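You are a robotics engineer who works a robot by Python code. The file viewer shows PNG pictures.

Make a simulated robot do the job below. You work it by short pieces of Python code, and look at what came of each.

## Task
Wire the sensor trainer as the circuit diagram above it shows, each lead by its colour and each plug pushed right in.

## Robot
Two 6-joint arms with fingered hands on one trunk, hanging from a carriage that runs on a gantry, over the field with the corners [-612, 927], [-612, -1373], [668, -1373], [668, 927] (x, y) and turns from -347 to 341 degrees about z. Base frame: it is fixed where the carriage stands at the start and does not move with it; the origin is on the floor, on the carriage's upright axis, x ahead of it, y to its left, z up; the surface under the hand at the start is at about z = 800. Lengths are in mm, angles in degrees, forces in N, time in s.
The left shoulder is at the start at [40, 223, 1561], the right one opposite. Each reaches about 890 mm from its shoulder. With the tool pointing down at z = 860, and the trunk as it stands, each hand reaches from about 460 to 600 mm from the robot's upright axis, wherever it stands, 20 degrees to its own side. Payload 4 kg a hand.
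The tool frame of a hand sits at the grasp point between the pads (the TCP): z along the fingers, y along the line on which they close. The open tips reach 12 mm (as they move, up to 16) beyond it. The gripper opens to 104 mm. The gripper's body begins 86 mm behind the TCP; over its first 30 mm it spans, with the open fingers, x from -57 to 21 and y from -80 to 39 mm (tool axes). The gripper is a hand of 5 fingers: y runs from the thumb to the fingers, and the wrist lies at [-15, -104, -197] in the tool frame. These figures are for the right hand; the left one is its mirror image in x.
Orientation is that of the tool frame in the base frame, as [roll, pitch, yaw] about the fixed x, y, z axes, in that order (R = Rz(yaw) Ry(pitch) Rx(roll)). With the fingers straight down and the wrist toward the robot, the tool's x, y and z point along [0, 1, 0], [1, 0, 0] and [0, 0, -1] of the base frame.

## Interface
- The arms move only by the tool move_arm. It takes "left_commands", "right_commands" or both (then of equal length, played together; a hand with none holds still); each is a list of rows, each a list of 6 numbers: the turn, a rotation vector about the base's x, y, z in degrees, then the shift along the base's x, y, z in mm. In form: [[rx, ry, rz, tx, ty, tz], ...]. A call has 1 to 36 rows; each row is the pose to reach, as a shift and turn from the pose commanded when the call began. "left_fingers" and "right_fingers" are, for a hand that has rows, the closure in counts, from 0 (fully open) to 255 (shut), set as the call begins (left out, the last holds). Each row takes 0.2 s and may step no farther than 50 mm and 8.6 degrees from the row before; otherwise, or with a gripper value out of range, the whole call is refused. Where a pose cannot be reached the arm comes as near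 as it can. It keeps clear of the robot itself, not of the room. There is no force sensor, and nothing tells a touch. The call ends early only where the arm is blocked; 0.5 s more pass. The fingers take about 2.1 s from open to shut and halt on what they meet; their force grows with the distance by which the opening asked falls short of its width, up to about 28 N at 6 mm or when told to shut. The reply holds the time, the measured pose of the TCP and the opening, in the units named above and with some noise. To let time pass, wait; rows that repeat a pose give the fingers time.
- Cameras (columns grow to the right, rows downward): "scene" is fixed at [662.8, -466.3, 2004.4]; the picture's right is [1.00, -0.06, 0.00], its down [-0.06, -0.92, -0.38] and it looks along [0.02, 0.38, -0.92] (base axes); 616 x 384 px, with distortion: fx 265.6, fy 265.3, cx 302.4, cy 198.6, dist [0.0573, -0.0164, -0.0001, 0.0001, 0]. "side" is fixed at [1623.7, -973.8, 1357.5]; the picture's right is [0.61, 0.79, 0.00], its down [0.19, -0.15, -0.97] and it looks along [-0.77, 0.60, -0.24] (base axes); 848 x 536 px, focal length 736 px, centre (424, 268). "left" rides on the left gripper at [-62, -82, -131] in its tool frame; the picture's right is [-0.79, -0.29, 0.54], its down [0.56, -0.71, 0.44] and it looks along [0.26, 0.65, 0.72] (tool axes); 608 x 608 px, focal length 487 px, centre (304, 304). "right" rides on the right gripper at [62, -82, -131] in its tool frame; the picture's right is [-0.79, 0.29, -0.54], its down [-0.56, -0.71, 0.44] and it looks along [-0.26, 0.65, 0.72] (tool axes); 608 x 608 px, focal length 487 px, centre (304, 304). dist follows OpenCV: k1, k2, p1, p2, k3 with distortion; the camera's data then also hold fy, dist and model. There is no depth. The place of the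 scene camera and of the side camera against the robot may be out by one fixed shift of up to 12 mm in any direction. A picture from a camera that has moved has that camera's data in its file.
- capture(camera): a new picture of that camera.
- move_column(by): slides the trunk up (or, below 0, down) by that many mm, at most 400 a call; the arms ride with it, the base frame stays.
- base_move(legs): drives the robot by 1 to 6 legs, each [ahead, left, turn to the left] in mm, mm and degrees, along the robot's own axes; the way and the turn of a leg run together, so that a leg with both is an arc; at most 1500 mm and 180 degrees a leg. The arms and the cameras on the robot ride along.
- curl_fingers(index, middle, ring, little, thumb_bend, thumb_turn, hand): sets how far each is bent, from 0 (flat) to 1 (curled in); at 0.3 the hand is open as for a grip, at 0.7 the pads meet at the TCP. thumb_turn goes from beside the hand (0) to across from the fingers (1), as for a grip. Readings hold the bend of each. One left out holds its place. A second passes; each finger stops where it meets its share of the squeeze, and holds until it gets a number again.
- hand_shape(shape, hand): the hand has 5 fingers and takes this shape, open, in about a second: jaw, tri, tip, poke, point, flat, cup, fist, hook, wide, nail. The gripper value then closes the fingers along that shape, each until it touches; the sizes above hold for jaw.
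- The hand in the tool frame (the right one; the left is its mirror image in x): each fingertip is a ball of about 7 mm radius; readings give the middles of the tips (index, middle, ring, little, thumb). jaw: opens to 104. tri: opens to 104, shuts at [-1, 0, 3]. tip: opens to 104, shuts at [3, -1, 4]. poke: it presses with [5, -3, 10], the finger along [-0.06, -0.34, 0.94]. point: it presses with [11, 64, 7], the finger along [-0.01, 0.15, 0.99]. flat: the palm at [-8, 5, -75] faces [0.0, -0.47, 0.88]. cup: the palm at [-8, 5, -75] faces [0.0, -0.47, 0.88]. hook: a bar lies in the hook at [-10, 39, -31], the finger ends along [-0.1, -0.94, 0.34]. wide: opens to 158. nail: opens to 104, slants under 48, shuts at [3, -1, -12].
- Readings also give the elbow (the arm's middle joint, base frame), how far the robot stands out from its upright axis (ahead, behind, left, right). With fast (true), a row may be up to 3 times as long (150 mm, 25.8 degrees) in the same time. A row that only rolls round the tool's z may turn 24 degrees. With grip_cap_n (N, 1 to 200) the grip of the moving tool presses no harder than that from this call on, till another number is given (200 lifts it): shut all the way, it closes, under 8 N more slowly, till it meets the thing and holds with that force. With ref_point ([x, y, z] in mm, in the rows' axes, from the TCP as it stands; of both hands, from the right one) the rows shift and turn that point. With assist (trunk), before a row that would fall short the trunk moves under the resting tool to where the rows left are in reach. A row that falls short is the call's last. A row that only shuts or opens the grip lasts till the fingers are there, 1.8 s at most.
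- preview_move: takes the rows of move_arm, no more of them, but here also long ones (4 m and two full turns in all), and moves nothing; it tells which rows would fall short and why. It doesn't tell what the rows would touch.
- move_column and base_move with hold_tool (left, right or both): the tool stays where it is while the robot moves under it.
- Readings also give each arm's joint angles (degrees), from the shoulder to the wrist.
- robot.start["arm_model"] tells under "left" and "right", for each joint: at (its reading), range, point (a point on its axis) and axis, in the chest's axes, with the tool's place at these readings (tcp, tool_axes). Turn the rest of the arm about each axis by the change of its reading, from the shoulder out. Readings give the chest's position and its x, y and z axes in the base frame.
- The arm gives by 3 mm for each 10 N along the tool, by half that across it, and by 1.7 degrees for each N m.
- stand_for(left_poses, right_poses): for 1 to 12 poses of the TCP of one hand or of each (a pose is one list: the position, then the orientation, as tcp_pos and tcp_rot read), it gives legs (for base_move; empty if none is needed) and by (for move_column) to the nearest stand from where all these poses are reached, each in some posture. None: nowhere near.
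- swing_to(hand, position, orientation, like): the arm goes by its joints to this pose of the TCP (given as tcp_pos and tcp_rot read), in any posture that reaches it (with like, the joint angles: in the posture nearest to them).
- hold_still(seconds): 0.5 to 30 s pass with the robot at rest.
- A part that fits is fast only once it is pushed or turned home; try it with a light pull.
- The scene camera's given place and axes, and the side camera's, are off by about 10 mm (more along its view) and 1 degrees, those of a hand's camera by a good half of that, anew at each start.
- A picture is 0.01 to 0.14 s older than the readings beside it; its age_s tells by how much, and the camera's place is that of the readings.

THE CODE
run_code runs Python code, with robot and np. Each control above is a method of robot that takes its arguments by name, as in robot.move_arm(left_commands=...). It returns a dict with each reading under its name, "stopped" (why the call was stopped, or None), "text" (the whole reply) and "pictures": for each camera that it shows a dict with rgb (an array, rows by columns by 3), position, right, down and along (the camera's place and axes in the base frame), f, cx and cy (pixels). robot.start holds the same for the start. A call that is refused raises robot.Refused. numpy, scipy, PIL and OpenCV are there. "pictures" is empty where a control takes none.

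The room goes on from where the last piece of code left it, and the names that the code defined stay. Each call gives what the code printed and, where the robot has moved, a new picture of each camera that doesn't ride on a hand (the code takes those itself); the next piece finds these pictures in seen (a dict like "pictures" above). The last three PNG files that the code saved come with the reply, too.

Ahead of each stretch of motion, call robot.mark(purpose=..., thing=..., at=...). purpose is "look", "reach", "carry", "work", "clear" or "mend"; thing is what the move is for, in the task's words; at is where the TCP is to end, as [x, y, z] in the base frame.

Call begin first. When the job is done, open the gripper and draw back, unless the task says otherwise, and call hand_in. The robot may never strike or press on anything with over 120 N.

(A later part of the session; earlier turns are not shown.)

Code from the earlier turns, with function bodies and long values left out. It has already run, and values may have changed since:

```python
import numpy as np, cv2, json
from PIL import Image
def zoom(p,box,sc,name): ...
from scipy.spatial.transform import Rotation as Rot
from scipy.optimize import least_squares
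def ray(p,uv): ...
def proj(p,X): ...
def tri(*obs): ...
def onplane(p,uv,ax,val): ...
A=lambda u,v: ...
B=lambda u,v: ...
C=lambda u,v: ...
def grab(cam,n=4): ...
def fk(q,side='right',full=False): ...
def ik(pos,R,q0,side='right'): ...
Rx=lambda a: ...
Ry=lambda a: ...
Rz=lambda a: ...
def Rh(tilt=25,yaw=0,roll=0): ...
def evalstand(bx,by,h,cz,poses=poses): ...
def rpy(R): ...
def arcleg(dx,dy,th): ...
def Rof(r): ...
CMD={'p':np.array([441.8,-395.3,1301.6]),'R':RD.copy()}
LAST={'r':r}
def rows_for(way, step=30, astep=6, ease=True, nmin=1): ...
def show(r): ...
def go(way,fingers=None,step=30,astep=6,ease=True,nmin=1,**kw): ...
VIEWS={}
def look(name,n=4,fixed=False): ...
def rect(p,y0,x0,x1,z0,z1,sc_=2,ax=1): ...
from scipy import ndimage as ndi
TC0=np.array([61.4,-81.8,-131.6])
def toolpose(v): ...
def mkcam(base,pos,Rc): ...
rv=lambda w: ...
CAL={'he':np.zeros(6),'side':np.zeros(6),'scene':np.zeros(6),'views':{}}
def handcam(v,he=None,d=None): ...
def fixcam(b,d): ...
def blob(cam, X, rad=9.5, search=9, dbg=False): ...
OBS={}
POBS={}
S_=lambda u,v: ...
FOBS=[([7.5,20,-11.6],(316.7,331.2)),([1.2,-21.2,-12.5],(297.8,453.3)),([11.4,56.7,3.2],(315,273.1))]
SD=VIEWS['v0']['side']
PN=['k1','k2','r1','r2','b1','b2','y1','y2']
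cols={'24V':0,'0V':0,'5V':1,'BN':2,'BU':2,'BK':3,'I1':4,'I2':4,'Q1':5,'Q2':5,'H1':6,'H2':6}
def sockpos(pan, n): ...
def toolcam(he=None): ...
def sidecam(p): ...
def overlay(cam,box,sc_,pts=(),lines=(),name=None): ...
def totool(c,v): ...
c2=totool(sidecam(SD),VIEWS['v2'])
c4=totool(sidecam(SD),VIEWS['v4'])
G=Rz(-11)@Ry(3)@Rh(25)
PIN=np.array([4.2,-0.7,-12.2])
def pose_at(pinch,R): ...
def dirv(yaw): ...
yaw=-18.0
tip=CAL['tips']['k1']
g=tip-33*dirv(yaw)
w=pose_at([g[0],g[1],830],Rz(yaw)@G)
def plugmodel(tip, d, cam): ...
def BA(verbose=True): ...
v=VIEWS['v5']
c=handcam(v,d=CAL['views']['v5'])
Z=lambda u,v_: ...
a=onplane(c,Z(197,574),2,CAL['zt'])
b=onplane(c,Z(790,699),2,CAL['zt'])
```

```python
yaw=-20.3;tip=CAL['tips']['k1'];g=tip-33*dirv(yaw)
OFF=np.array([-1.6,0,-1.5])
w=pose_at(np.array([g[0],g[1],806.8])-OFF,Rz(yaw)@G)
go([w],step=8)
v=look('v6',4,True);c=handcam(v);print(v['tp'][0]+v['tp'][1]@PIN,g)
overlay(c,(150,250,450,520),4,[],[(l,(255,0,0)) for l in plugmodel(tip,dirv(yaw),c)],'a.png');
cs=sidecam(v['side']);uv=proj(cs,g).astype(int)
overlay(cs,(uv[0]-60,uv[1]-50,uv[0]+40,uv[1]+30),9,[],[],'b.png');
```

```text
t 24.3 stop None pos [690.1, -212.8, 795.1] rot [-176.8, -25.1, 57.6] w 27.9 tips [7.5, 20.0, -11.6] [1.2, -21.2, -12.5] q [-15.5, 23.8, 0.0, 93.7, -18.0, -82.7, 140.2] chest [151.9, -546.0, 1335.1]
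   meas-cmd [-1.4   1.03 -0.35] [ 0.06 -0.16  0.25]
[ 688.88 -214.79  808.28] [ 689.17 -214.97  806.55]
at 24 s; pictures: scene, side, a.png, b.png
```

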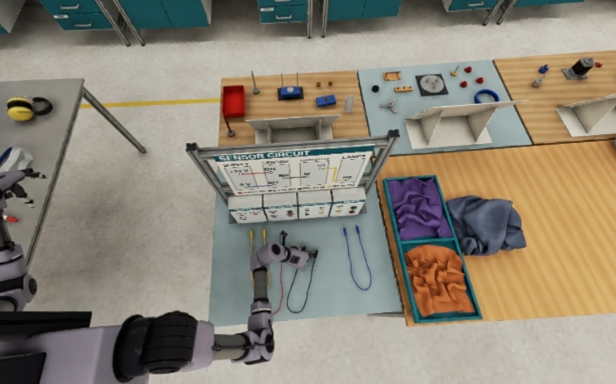

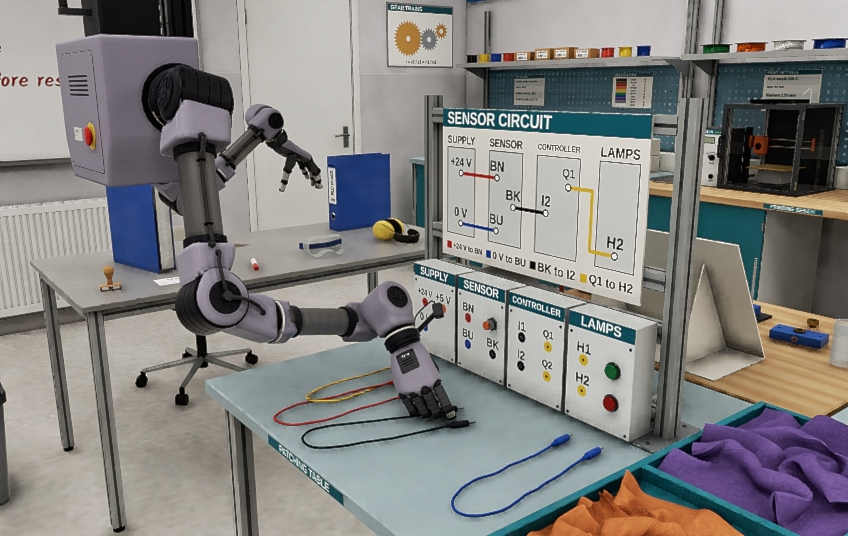

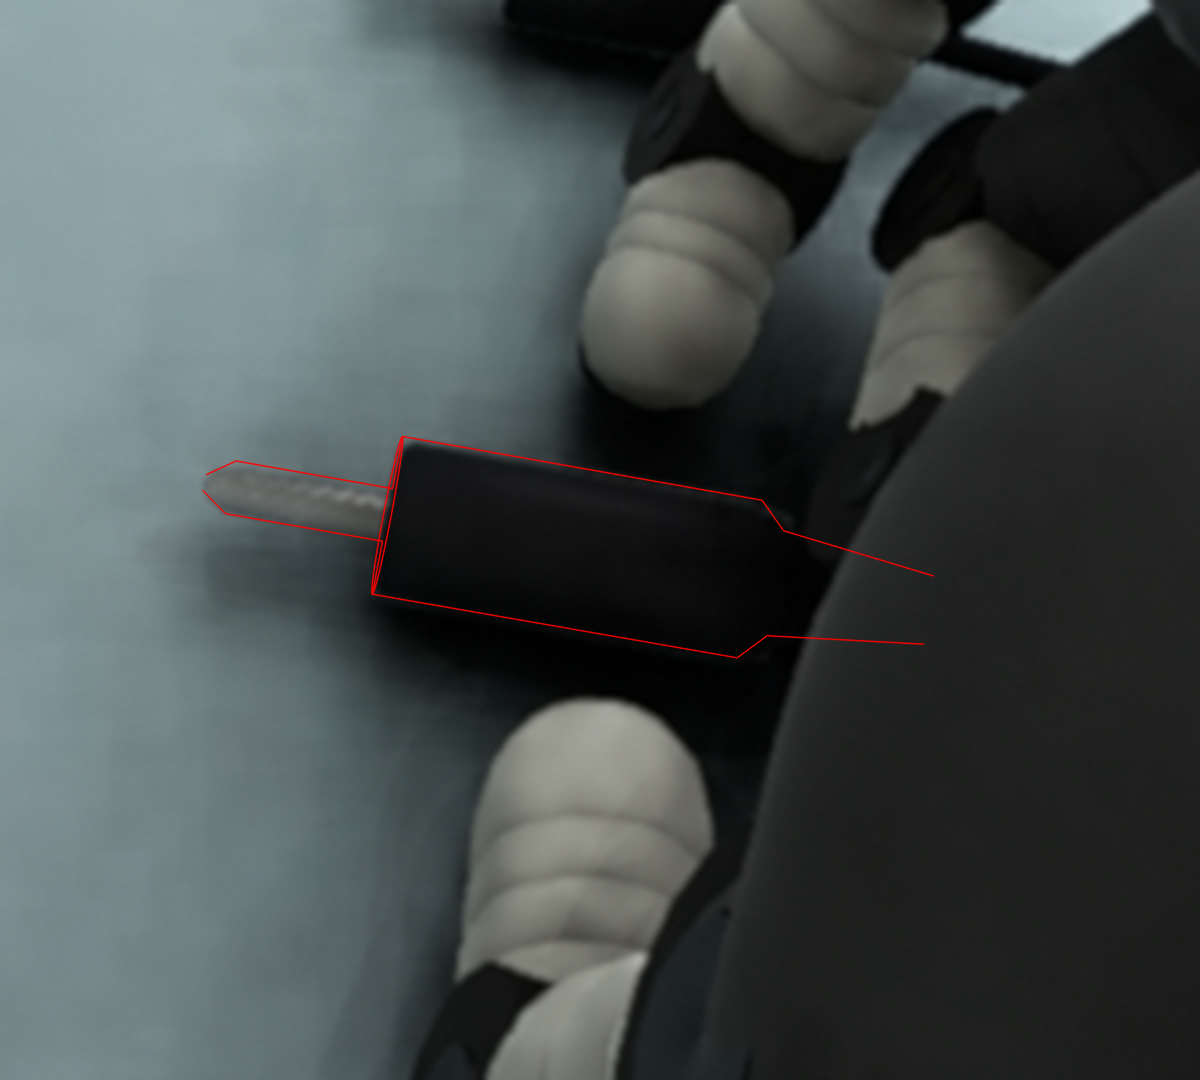

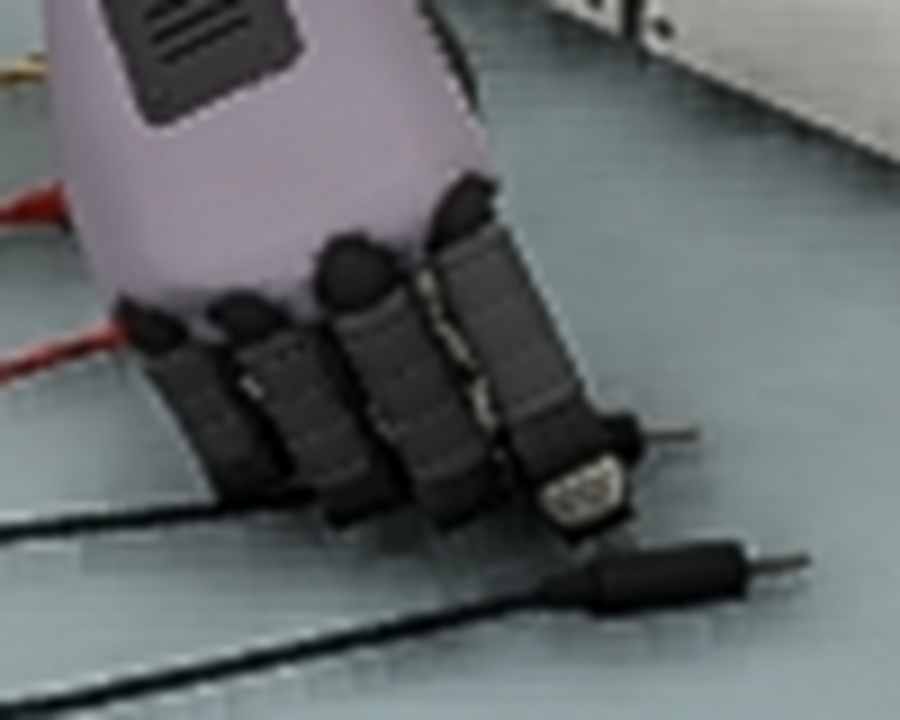

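```python
go([(CMD['p']+[0,0,-1.5],CMD['R'])])
v=look('v7',2);print(v['tp'][0]+v['tp'][1]@PIN if handcam(v) else 0)
go([(CMD['p'],CMD['R'])],fingers=255,grip_cap_n=5)
v=look('v8',4,True);c=handcam(v);print(v['tp'][0]+v['tp'][1]@PIN,g)
a=overlay(handcam(VIEWS['v7']),(170,280,420,500),3.5,[],[(l,(255,0,0)) for l in plugmodel(tip,dirv(yaw),handcam(VIEWS['v7']))]);
b=overlay(c,(170,280,420,500),3.5,[],[(l,(255,0,0)) for l in plugmodel(tip,dirv(yaw),c)]);
Image.fromarray(np.hstack([a,b])).save('a.png');print(LAST['r']['text'])
```

```text
t 24.9 stop None pos [690.3, -212.7, 794.7] rot [-176.8, -25.1, 57.6] w 28.3 tips [7.5, 20.0, -11.6] [1.1, -20.8, -13.6] q [-15.5, 23.8, 0.0, 93.6, -18.1, -82.6, 140.2] chest [152.0, -546.1, 1335.1]
   meas-cmd [-1.2   1.13  0.75] [ 0.06 -0.16  0.25]
[ 689.06 -214.74  807.88]
t 25.6 stop None pos [689.3, -212.4, 795.3] rot [-176.8, -25.1, 57.6] w 19.2 tips [6.8, 13.6, -12.2] [0.7, -17.9, -13.2] q [-15.5, 23.8, 0.0, 93.6, -18.0, -82.6, 140.2] chest [151.9, -545.9, 1335.1]
   meas-cmd [-2.2   1.43  1.35] [ 0.06 -0.16  0.25]
[ 688.78 -213.56  807.72] [ 689.17 -214.97  806.55]
time: 25.6
left_tcp_pos: [-285.4, 38.0, 1076.1]
left_tcp_rot: [180.0, 0.0, -178.9]
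left_grip_width: 103.6
left_shape: jaw
left_bend: [0.3, 0.3, 0.3, 0.3, 0.3, 0.98]
left_fingertips: [[-10.8, 58.3, 3.1], [10.0, 59.0, 4.1], [30.9, 59.0, -0.4], [55.2, 55.2, -17.6], [0.9, -58.4, 2.6]]
left_joint angles: [32.5, 27.8, 0.0, 98.0, 27.7, -92.6, 3.7]
left_elbow: [-236.4, -323.1, 1094.1]
right_tcp_pos: [689.3, -212.4, 795.3]
right_tcp_rot: [-176.8, -25.1, 57.6]
right_grip_width: 19.2
right_shape: nail
right_bend: [0.73, 0.93, 0.95, 0.96, 0.5, 1.0]
right_fingertips: [[6.8, 13.6, -12.2], [-9.6, -2.5, -47.0], [-26.1, -7.0, -55.5], [-41.5, -10.0, -62.0], [0.7, -17.9, -13.2]]
right_joint angles: [-15.5, 23.8, 0.0, 93.6, -18.0, -82.6, 140.2]
right_elbow: [514.3, -553.6, 1024.4]
right joints allow a turn about the tool's z of: [40.0, -110.0]
trunk travel left (down, up): [-508.0, 292.0]
robot x, y, heading: [151.0, -546.0, 91.2]
stands out: [668.0, 94.0, 487.0, 596.0]
chest position: [151.9, -545.9, 1335.1]
chest axes: [[-0.0195, 0.9998, 0.0003], [-0.9998, -0.0195, 0.0], [0.0, -0.0003, 1.0]]
at 26 s; pictures: scene, side, a.png
```

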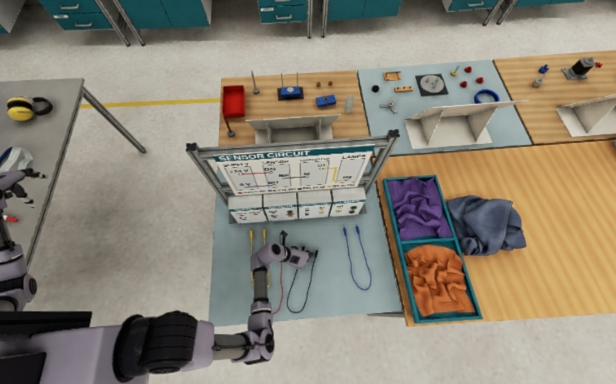

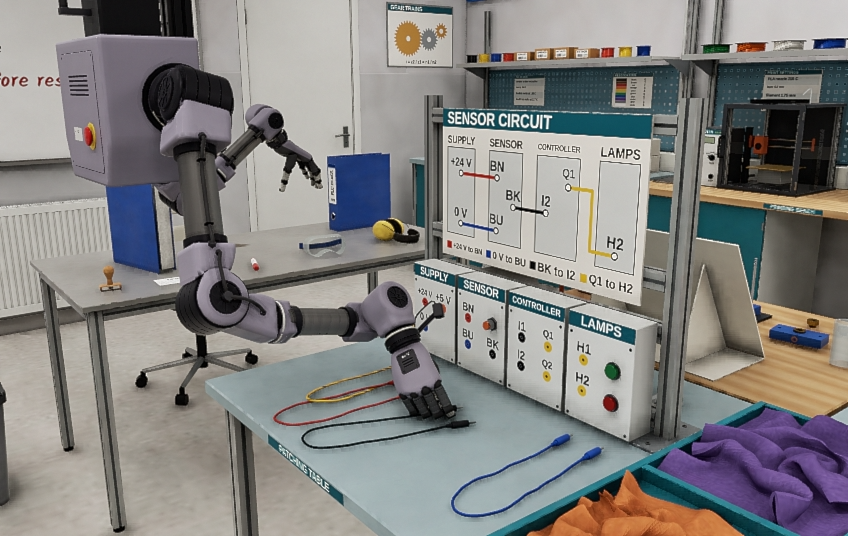

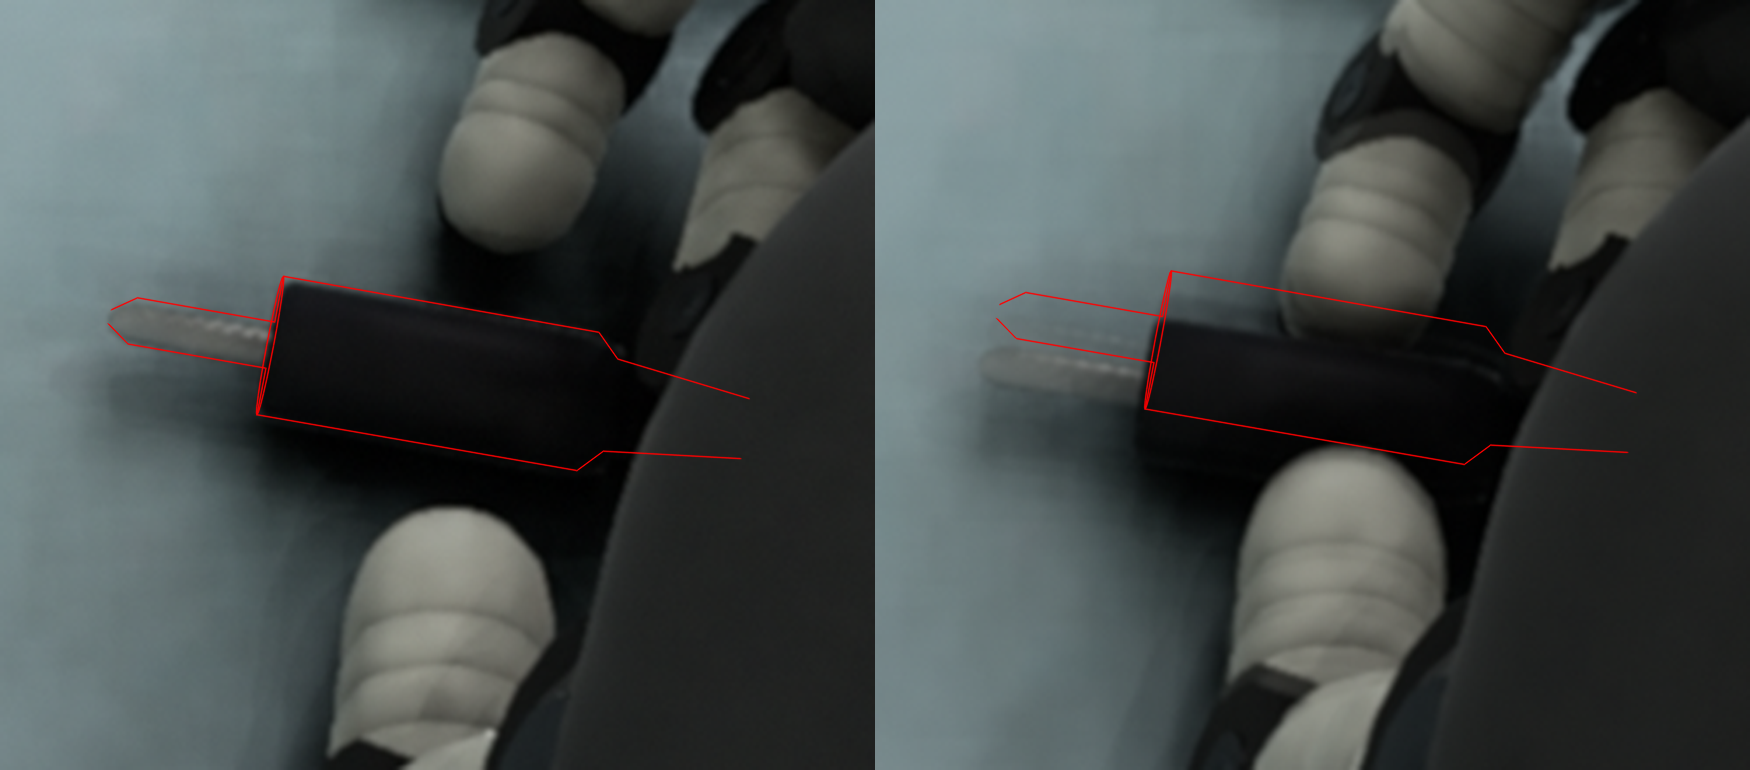

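```python
r=robot.hold_still(seconds=0.5);LAST['r']=r;show(r)
v=look('v8',4,True);c=handcam(v);print(v['tp'][0]+v['tp'][1]@PIN,g)
def bright(c,gam=0.6):
    c=dict(c);c['rgb']=(255*(c['rgb']/255.)**gam).astype(np.uint8);return c
overlay(bright(c),(170,280,420,500),5,[],[(l,(255,0,0)) for l in plugmodel(tip,dirv(yaw),c)],'a.png');
```

```text
t 26.5 stop None pos [689.6, -212.5, 795.0] rot [-176.8, -25.1, 57.6] w 8.3 tips [6.4, 6.9, -12.0] [1.7, -16.7, -14.8] q [-15.5, 23.8, 0.0, 93.5, -18.1, -82.5, 140.2] chest [151.9, -545.9, 1335.1]
   meas-cmd [-1.9   1.33  1.05] [ 0.06 -0.16  0.25]
[ 689.06 -213.72  807.36] [ 689.17 -214.97  806.55]
at 27 s; pictures: scene, side, a.png
```

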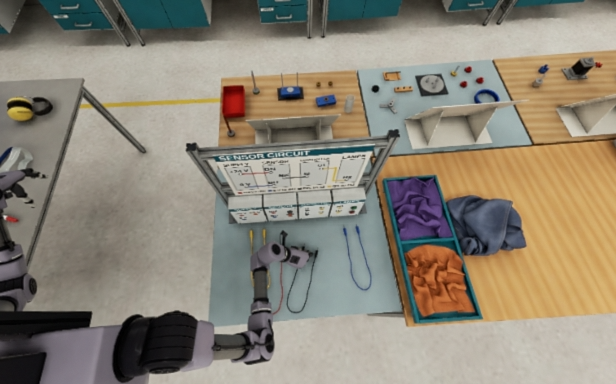

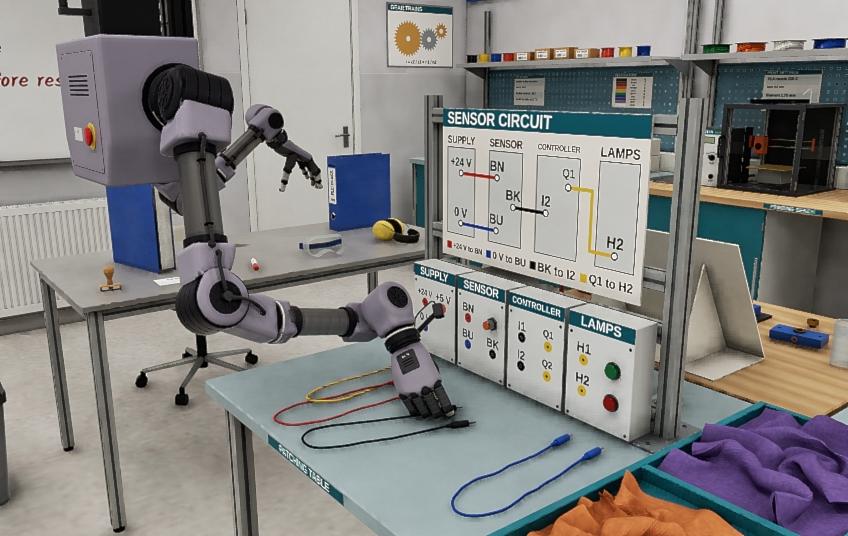

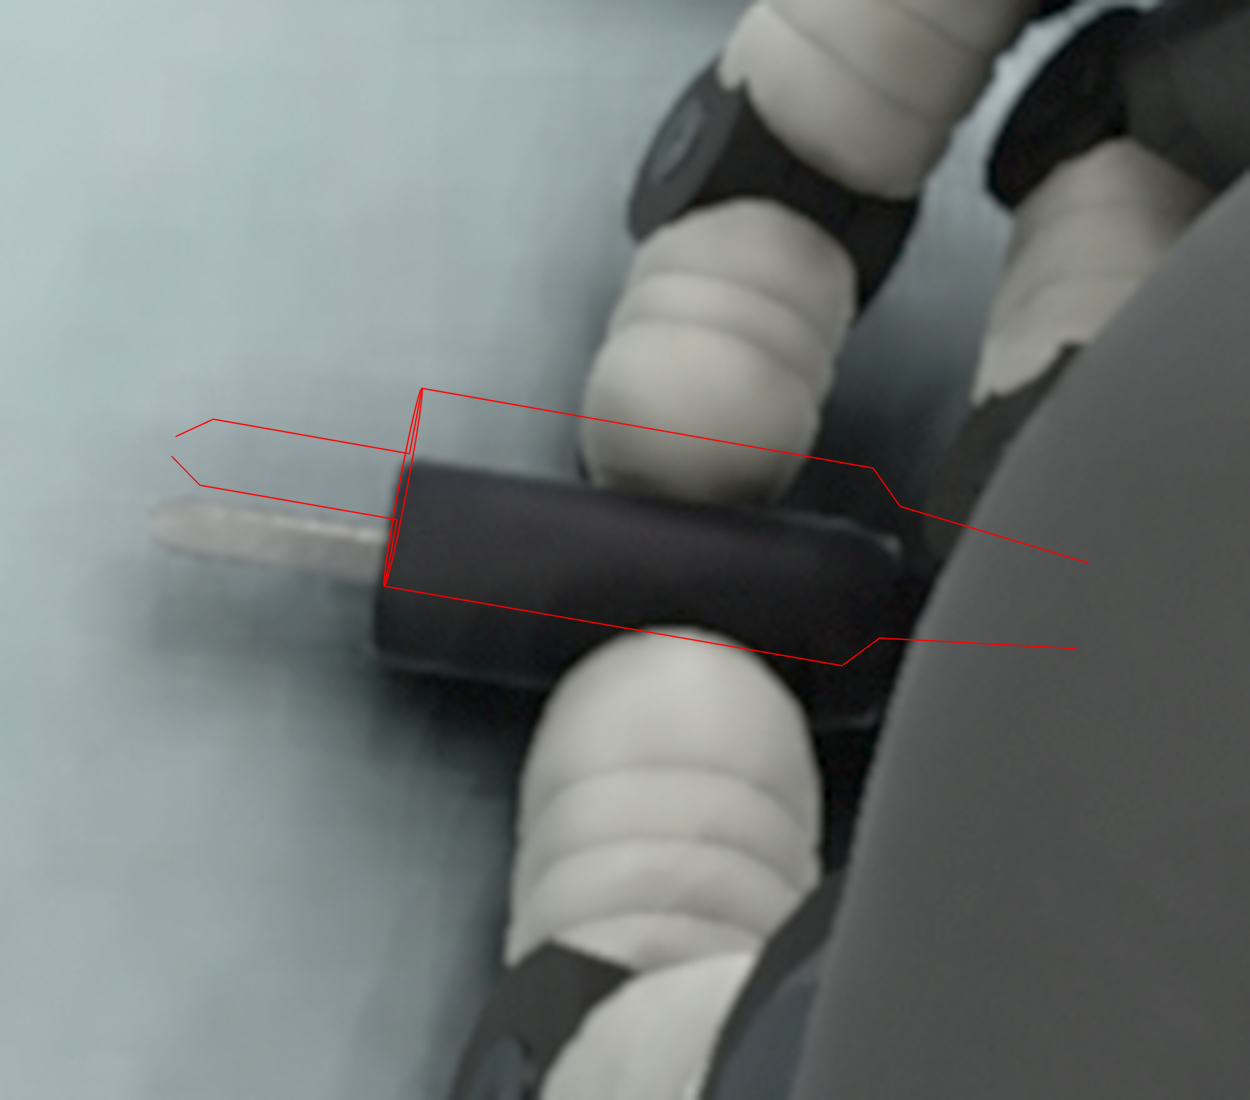

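```python
robot.mark(purpose='carry',thing='black lead, first plug to socket BK',at=[642,-82,849])
go([(CMD['p']+[0,0,30],CMD['R'])],step=9,fingers=255,grip_cap_n=15)
v=look('v9',4,True);c=handcam(v)
a=overlay(bright(handcam(VIEWS['v8'])),(170,280,420,500),3.5);b=overlay(bright(c),(170,280,420,500),3.5)
Image.fromarray(np.hstack([a,b])).save('a.png')
cs=sidecam(v['side']);uv=proj(cs,g+[0,0,30]).astype(int)
overlay(cs,(uv[0]-60,uv[1]-50,uv[0]+40,uv[1]+30),9,[],[],'b.png');
```

```text
t 28.0 stop None pos [689.4, -212.9, 823.4] rot [-176.7, -24.9, 57.5] w 5.9 tips [5.8, 5.4, -12.0] [-0.4, -15.5, -13.2] q [-16.8, 26.2, 0.0, 99.5, -15.7, -87.4, 139.5] chest [151.9, -546.1, 1335.1]
   meas-cmd [-2.1   0.93 -0.55] [-0.06  0.03  0.19]
at 28 s; pictures: scene, side, a.png, b.png
```

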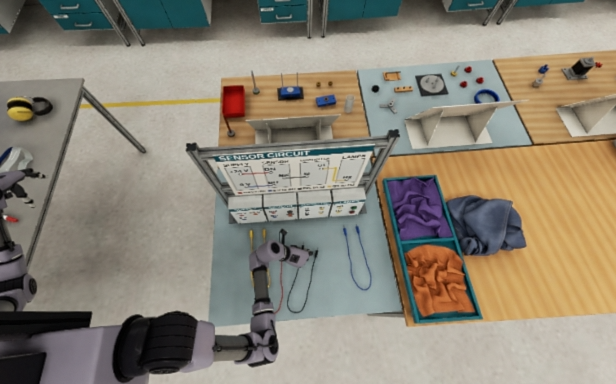

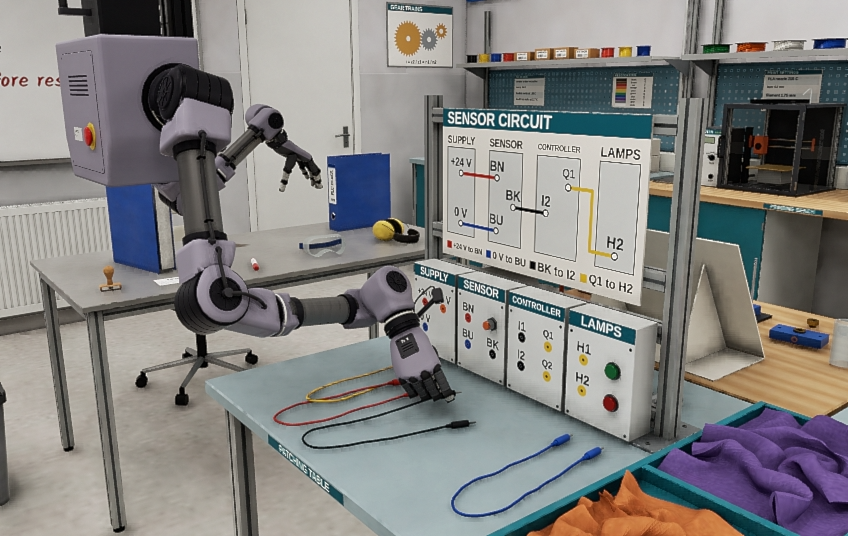

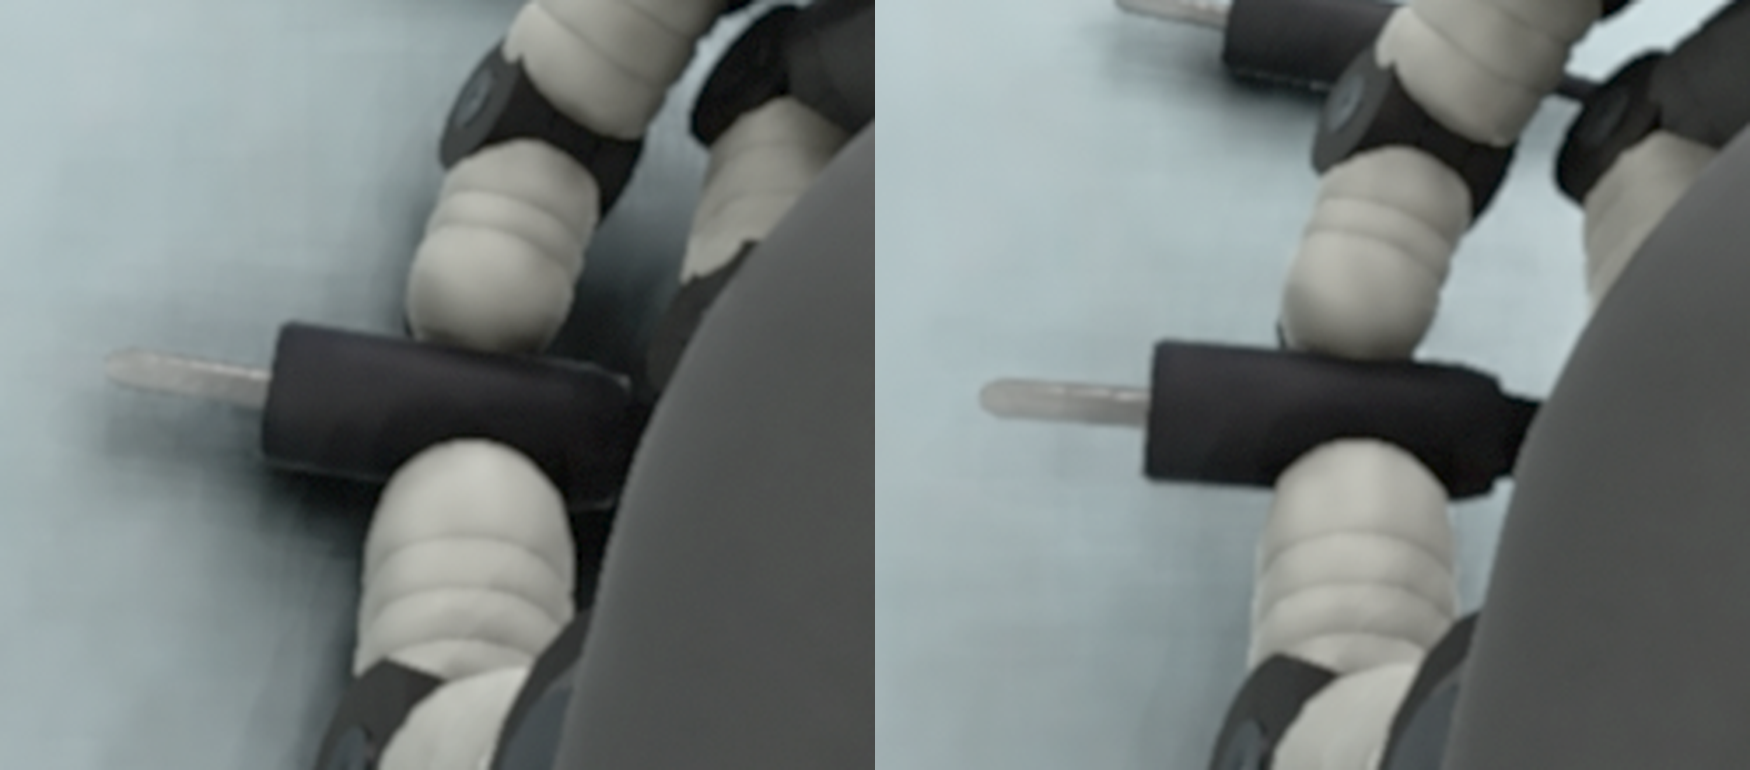

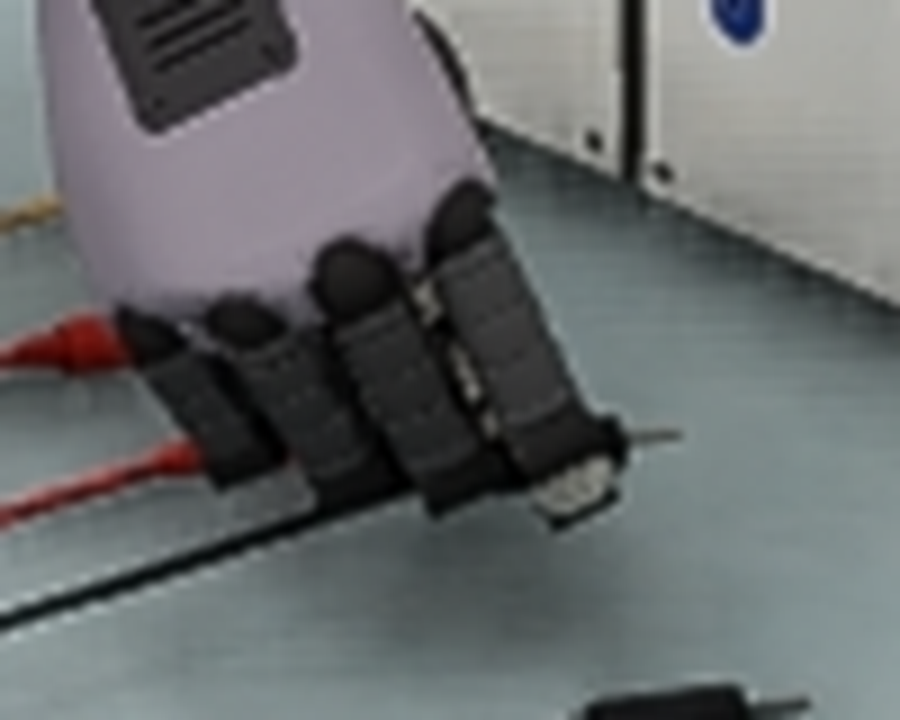

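```python
SH={'R':6.0,'Lp':14.0,'Lb':41.0,'r':2.0}
def basis(d,view):
    n=np.cross(d,view);n/=np.linalg.norm(n);return n,np.cross(n,d)
def samples(tip,d,cam,sh):
    # 3D silhouette points and outward 3D direction, kind
    o=cam['position'];n,m=basis(d,tip-o)   # m points away from the camera (roughly), perpendicular to the axis
    dist=abs((tip-o)@m);m=m*np.sign((tip-o)@m)
    P=[];N=[];K=[]
    for sg in(1,-1):
        for a in np.arange(sh['Lp']+1.8,sh['Lp']+25.9,1.0):
            s_=sh['R']/dist;u=sg*n*np.sqrt(1-s_*s_)-m*s_
            P.append(tip-a*d+sh['R']*u);N.append(sg*n);K.append(0)
        for a in np.arange(3.5,12.1,1.0):
            P.append(tip-a*d+sh['r']*sg*n);N.append(sg*n);K.append(1)
    # front rim: the half that forms the outline
    f=tip-sh['Lp']*d;side=1 if (o-f)@d>0 else -1
    for t_ in(-4.6,-4,-3.4,-2.8,2.8,3.4,4,4.6):
        P.append(f+t_*n+side*m*np.sqrt((sh['R']-.4)**2-t_*t_));N.append(d);K.append(2)
    for t_ in(-.4,0,.4):
        P.append(tip+t_*n-abs(t_)*.2*d);N.append(d);K.append(3)
    return np.array(P),np.array(N),np.array(K)
def edges(cam,P,N,rng):
    im=cam['rgb'].astype(float)
    uv=proj(cam,P);nn=proj(cam,P+.05*N)-uv;nn/=np.linalg.norm(nn,axis=1)[:,None];tt=nn[:,::-1]*[1,-1]
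    ts=np.arange(-rng-1.5,rng+1.51,.25);prof=0
    for e in(-1,0,1):
        Q=uv[:,None]+ts[None,:,None]*nn[:,None]+e*.8*tt[:,None]-.5
        prof=prof+np.stack([ndi.map_coordinates(im[...,ch],[Q[...,1],Q[...,0]],order=1,mode='nearest') for ch in range(3)],-1)/3
    gr=np.linalg.norm(ndi.gaussian_filter1d(prof,2.5,axis=1,order=1),axis=2)*4
    gr_=gr.copy();gr_[:,:5]=0;gr_[:,-5:]=0
    i=gr_.argmax(1);j=np.arange(len(P))
    a,b,c_=gr[j,i-1],gr[j,i],gr[j,np.minimum(i+1,len(ts)-1)]
    ok=(b>=a)&(b>=c_)
    t_=ts[i]+.25*np.clip(.5*(a-c_)/(a-2*b+c_-1e-9),-1,1)
    return uv+t_[:,None]*nn,nn,np.where(ok,b,0)
def ang2d(d0,ab):
    u=np.cross(d0,[0,0,1.]);u/=np.linalg.norm(u);w_=np.cross(u,d0)
    d=d0+np.radians(ab[0])*u+np.radians(ab[1])*w_;return d/np.linalg.norm(d)
def fitplug(cam,tip,d,prior=None,fitshape=False,rngs=(8,4,2.5,2),mask=None,ret=False):
    sh=dict(SH);tip=np.array(tip,float);d=np.array(d,float);d/=np.linalg.norm(d)
    for rng in rngs:
        P,N,K=samples(tip,d,cam,sh);E,nn,gm=edges(cam,P,N,rng)
        w=np.clip(gm/15,0,1)*np.where(K==1,.6,1)*(gm>3)
        if mask is not None: w=w*mask(P,K,tip,d)
        def un(x):
            s2=dict(sh)
            if fitshape: s2.update(R=x[5],Lp=x[6],r=x[7])
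            return tip+x[:3],ang2d(d,x[3:5]),s2
        def f(x):
            t2,d2,s2=un(x);P2=samples(t2,d2,cam,s2)[0]
            r_=w*np.sum((proj(cam,P2)-E)*nn,1)/.25
            return np.r_[r_,prior(t2,d2) if prior else []]
        x0=np.r_[np.zeros(5),[sh['R'],sh['Lp'],sh['r']] if fitshape else []]
        nE=len(P)
        def loss(z):
            rho=np.vstack([np.log1p(z),1/(1+z),-1/(1+z)**2]);rho[0,nE:]=z[nE:];rho[1,nE:]=1;rho[2,nE:]=0;return rho
        sol=least_squares(f,x0,loss=loss,f_scale=max(1,rng/1.5 if rng>3 else 1),max_nfev=30)
        tip,d,sh=un(sol.x)
    J=sol.jac;sg=np.sqrt(np.diag(np.linalg.pinv(J.T@J)))
    info=dict(E=E,w=w,res=sol.fun[:nE]*.25/np.maximum(w,1e-6),K=K,sh=sh,sg=sg)
    return tip,d,info
def drawfit(cam,box,sc_,tip,d,info,gam=.6):
    im=overlay(bright(cam,gam),box,sc_,[],[(l,(255,0,0)) for l in plugmodel(tip,d,cam)])
    for e,w,r_ in zip(info['E'],info['w'],info['res']):
        if w>0:
            q=(e-box[:2])*sc_-.5;cv2.circle(im,(int(round(q[0])),int(round(q[1]))),2,(0,255,0) if abs(r_)<.5 else (0,0,255),-1)
    return im
yp=lambda d:(round(float(np.degrees(np.arctan2(-d[0],d[1]))),2),round(float(np.degrees(np.arcsin(d[2]))),2))
ims=[]
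flat=lambda t,d:np.r_[(t[2]-CAL['zt'])/.01,d[2]/.0005]
for k,n,yw in(('v6','k1',-20.3),('v5','k1',-20.3),('v5','b1',3),('v5','b2',3)):
    c=handcam(VIEWS[k],d=CAL['views'].get(k));t_,d_,info=fitplug(c,CAL['tips'][n],dirv(yw),flat,True)
    print(k,n,t_,yp(d_),{a:round(float(b),2) for a,b in info['sh'].items()})
    u=proj(c,t_).astype(int);ims.append(drawfit(c,(u[0]-15,u[1]-35,u[0]+165,u[1]+65),4.5,t_,d_,info))
Image.fromarray(np.vstack([np.hstack(ims[:2]),np.hstack(ims[2:])])).save('a.png')
```

```text
v6 k1 [ 700.55 -183.89  806.55] (-21.23, -0.0) {'R': 6.09, 'Lp': 14.26, 'Lb': 41.0, 'r': 1.29}
v5 k1 [ 700.25 -185.81  806.55] (-20.85, -0.0) {'R': 5.8, 'Lp': 12.13, 'Lb': 41.0, 'r': 1.52}
v5 b1 [ 885.51 -111.92  806.55] (4.31, 0.0) {'R': 7.23, 'Lp': 13.63, 'Lb': 41.0, 'r': 3.11}
v5 b2 [ 944.85 -108.35  806.55] (3.88, -0.0) {'R': 7.39, 'Lp': 13.23, 'Lb': 41.0, 'r': 2.91}
at 28 s; pictures: a.png
```

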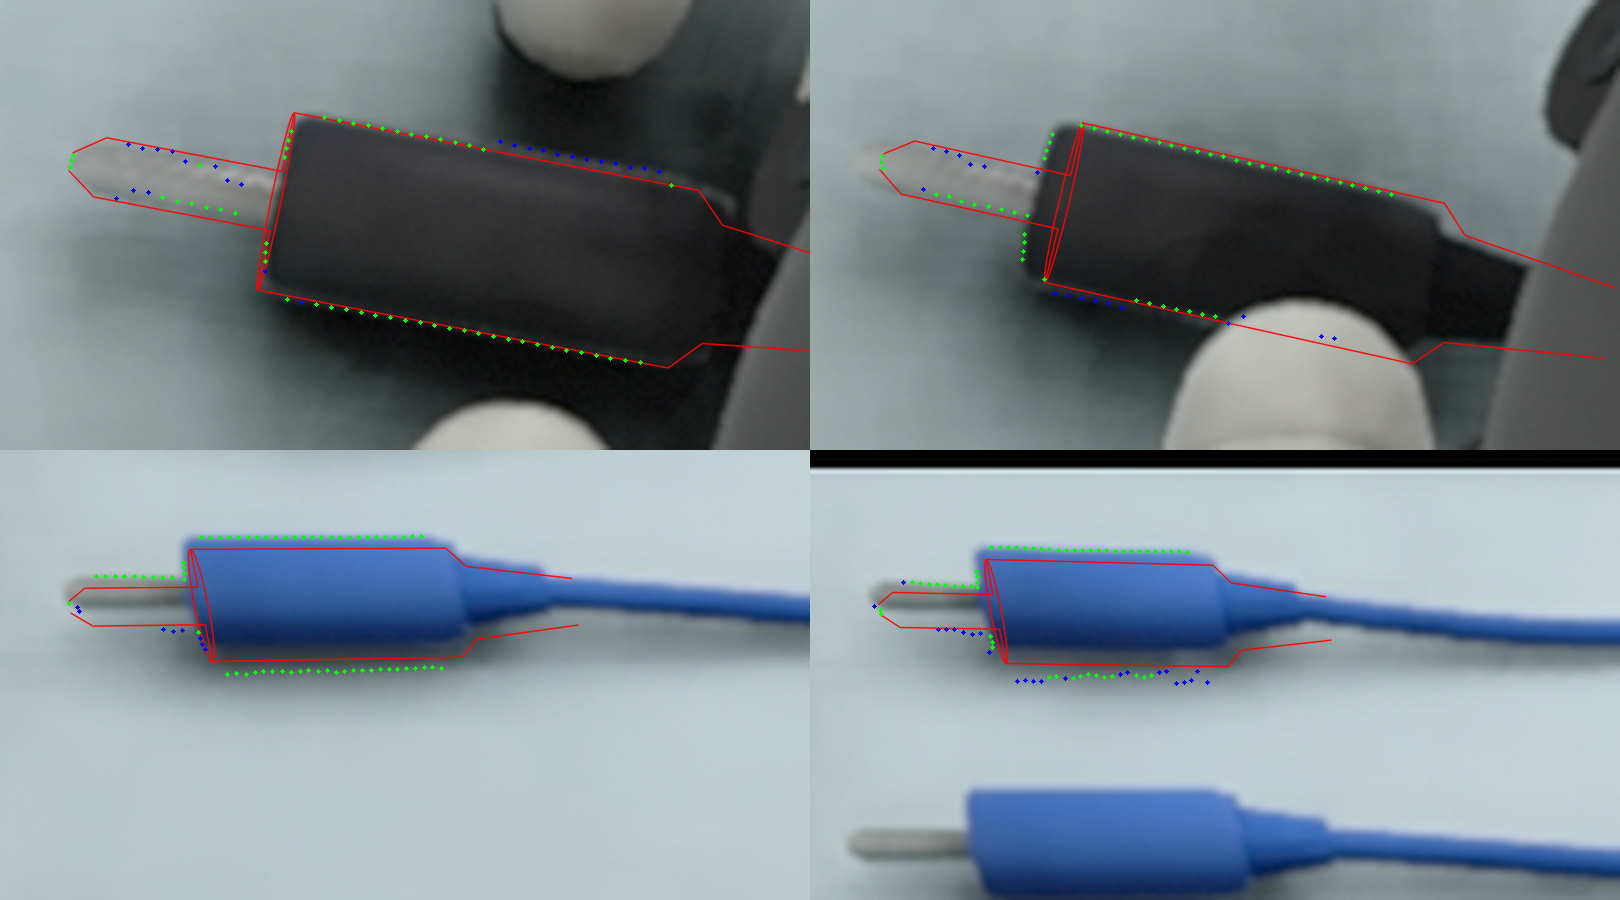

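```python
v=VIEWS['v9'];c=handcam(v);cs=sidecam(v['side']);p,R=v['tp']
u0=proj(cs,g+[0,0,30]).astype(int)
tip_s=np.array([u0[0]-60+684/9,u0[1]-50+433/9]);tip_h=np.array([170+(978-875)/3.5,280+397/3.5])
X,e=tri((c,tip_h),(cs,tip_s));print('tip',X,e)
ft=np.array(v['read']['right_fingertips'])[[0,4]]@R.T+p;mid=ft.mean(0);print('pinch',mid,yp((X-mid)/np.linalg.norm(X-mid)),np.linalg.norm(X-mid))
def thumbmask(P,K,tip,d):
    a=(tip-P)@d;n=np.zeros(len(P),bool);nb=(K==0).sum()//2
    uv=proj(CURCAM,P);low=(K==0)&(uv[:,1]>np.interp(uv[:,0],*np.sort(proj(CURCAM,np.array([tip,tip-50*d])),0).T)) 
    return np.where(low&(uv[:,0]>278),0,1.)
CURCAM=c
for Rr in(5.75,6.0):
    SH['R']=Rr
    t_,d_,info=fitplug(c,X,X-mid,lambda t,d:np.r_[(t-X)/3,d[2]/.1],mask=thumbmask)
    print(Rr,t_,yp(d_),info['sg'],np.median(np.abs(info['res'][info['w']>0])))
t_,d_,info=fitplug(c,X,X-mid,lambda t,d:np.r_[(t-X)[2]/.05,d[2]/.1],True,mask=thumbmask)
print(t_,yp(d_),info['sh'],info['sg'])
Image.fromarray(drawfit(c,(185,350,385,440),8,t_,d_,info)).save('a.png')
us=proj(cs,X).astype(int);overlay(cs,(us[0]-40,us[1]-15,us[0]+10,us[1]+20),24,[],[(l,(255,0,0)) for l in plugmodel(t_,d_,cs)],'b.png');
```

```text
tip [ 693.4  -182.24  833.88] [0.23306094976792227, 0.2330609497680921]
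pinch [ 684.4  -213.17  836.15] (-16.22, -4.02) 32.289666544794436
5.75 [ 691.88 -182.05  837.49] (-15.98, -3.17) [0.17 0.05 0.38 0.35 0.55] 0.1773903747470782
6.0 [ 693.74 -182.28  833.59] (-14.54, -0.35) [0.54 0.12 0.96 1.41 2.58] 0.25294272597990314
[ 693.69 -182.15  833.88] (-15.07, -1.2) {'R': np.float64(5.95930275472431), 'Lp': np.float64(14.215521187293952), 'Lb': 41.0, 'r': np.float64(1.7180673874866088)} [0.05 0.05 0.05 1.14 2.26 0.04 0.21 0.03]
at 28 s; pictures: a.png, b.png
```

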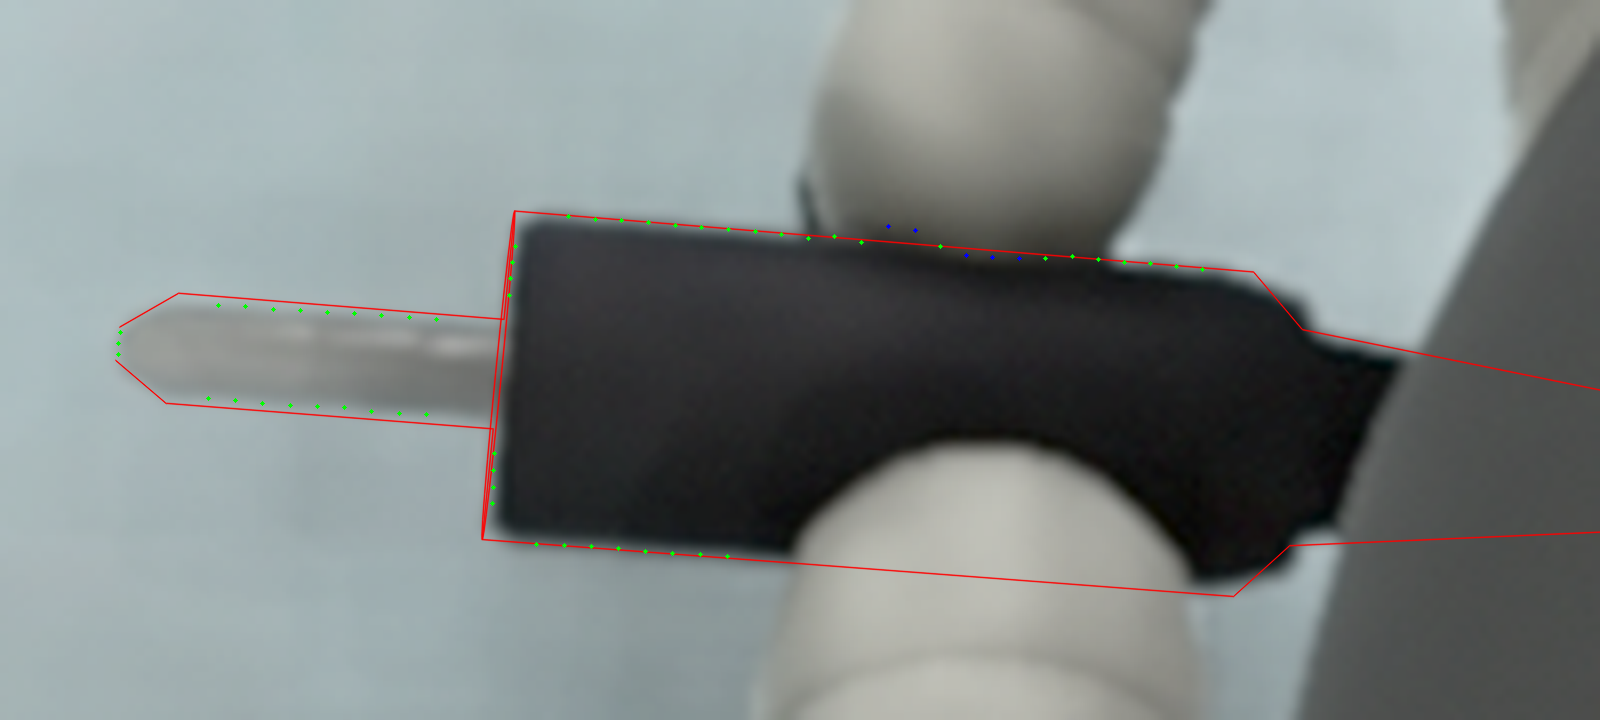

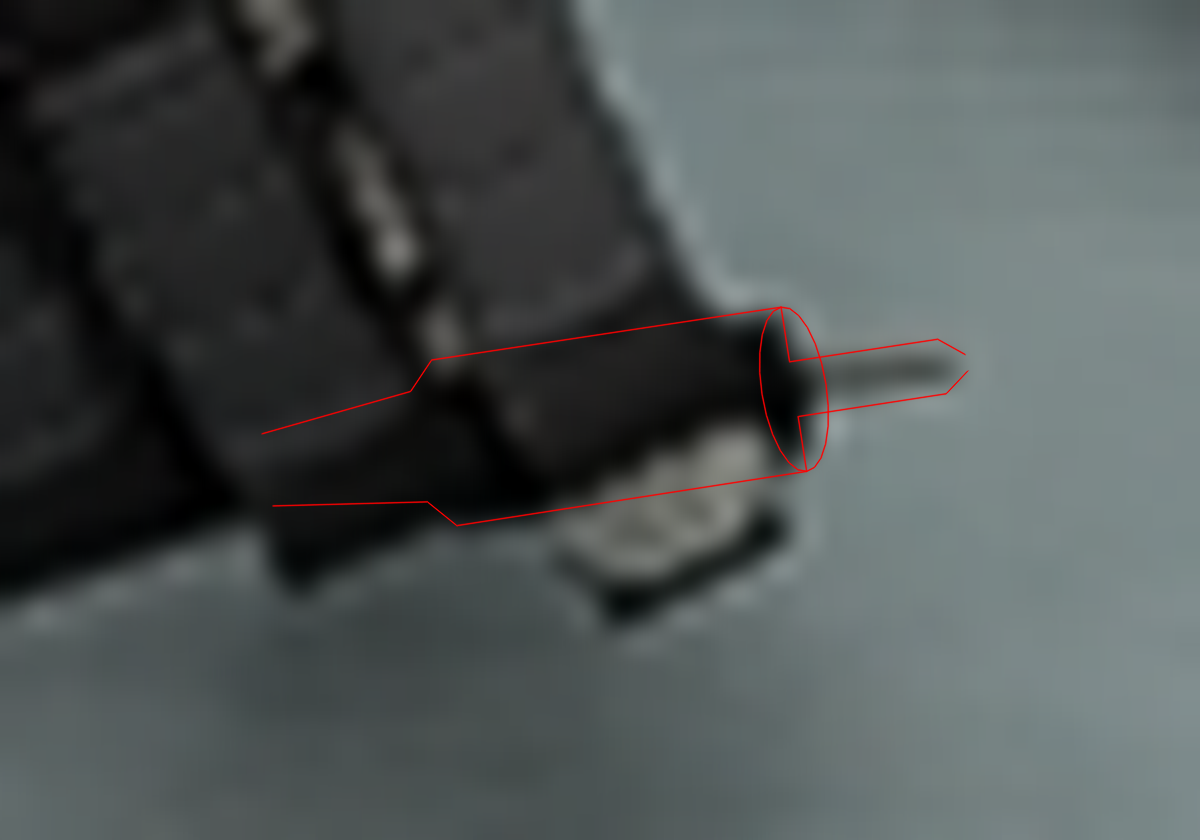

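```python
SH.update(R=5.96,Lp=14.2,r=1.75)
HELD={'tip':R.T@(np.array([693.5,-182.2,833.9])-p),'d':R.T@(Rz(-15.4)@Rx(-1.5)@[0,1,0])}
print(HELD)
def align(d,to=(0,1,0)):
    a=np.cross(d,to);s_=np.linalg.norm(a)
    return np.eye(3) if s_<1e-9 else Rot.from_rotvec(a/s_*np.arcsin(s_)).as_matrix()
def S(n): return sockpos(CAL['pan'],n)
Rn=Ry(8)@Rz(15.4)@CMD['R'];Rn=align(Rn@HELD['d'])@Rn
OFF=np.array([-1.6,0.5,-1.0])
pn=S('BK')+[0,-20,0]-Rn@HELD['tip']
print(pn,pn+Rn@(TC0+CAL['he'][:3]))
robot.mark(purpose='carry',thing='black lead, first plug to socket BK',at=[float(x) for x in pn])
go([(pn-OFF,Rn)],step=18)
v=look('v10',5,True);c=handcam(v);cs=sidecam(v['side']);p,R=v['tp']
t_=p+R@HELD['tip'];d_=R@HELD['d'];print(t_-S('BK'),yp(d_))
Image.fromarray(v['rgb']).save('a.png')
def ring(n,r_=9.3):
    th=np.linspace(0,2*np.pi,40);return S(n)+r_*np.c_[np.cos(th),0*th,np.sin(th)]
overlay(bright(c),(80,290,400,470),5,[(S('BK'),(0,255,0))],[(l,(255,0,0)) for l in plugmodel(t_,d_,c)]+[(ring('BK'),(0,255,0))],'b.png')
us=proj(cs,t_).astype(int);overlay(cs,(us[0]-35,us[1]-25,us[0]+25,us[1]+20),20,[(t_,(255,0,0)),(S('BK'),(0,255,0))],[],'c.png');print(us)
```

```text
{'tip': array([ 29.86, -13.16,   3.01]), 'd': array([ 0.85, -0.27,  0.44])}
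[ 644.57 -112.88  849.78] [ 596.58 -100.12 1002.37]
t 30.0 stop None pos [645.1, -111.9, 850.7] rot [-168.1, -23.8, 69.1] w 6.2 tips [5.4, 6.4, -11.8] [0.6, -15.0, -14.2] q [-5.0, 23.8, 0.0, 98.5, -9.1, -83.9, 121.6] chest [151.9, -546.2, 1335.1]
   meas-cmd [-1.07  1.48 -0.08] [-0.05 -0.23 -0.09]
[  0.98 -19.5    1.2 ] (-0.07, -0.1)
[485 356]
at 30 s; pictures: scene, side, a.png, b.png, c.png
```

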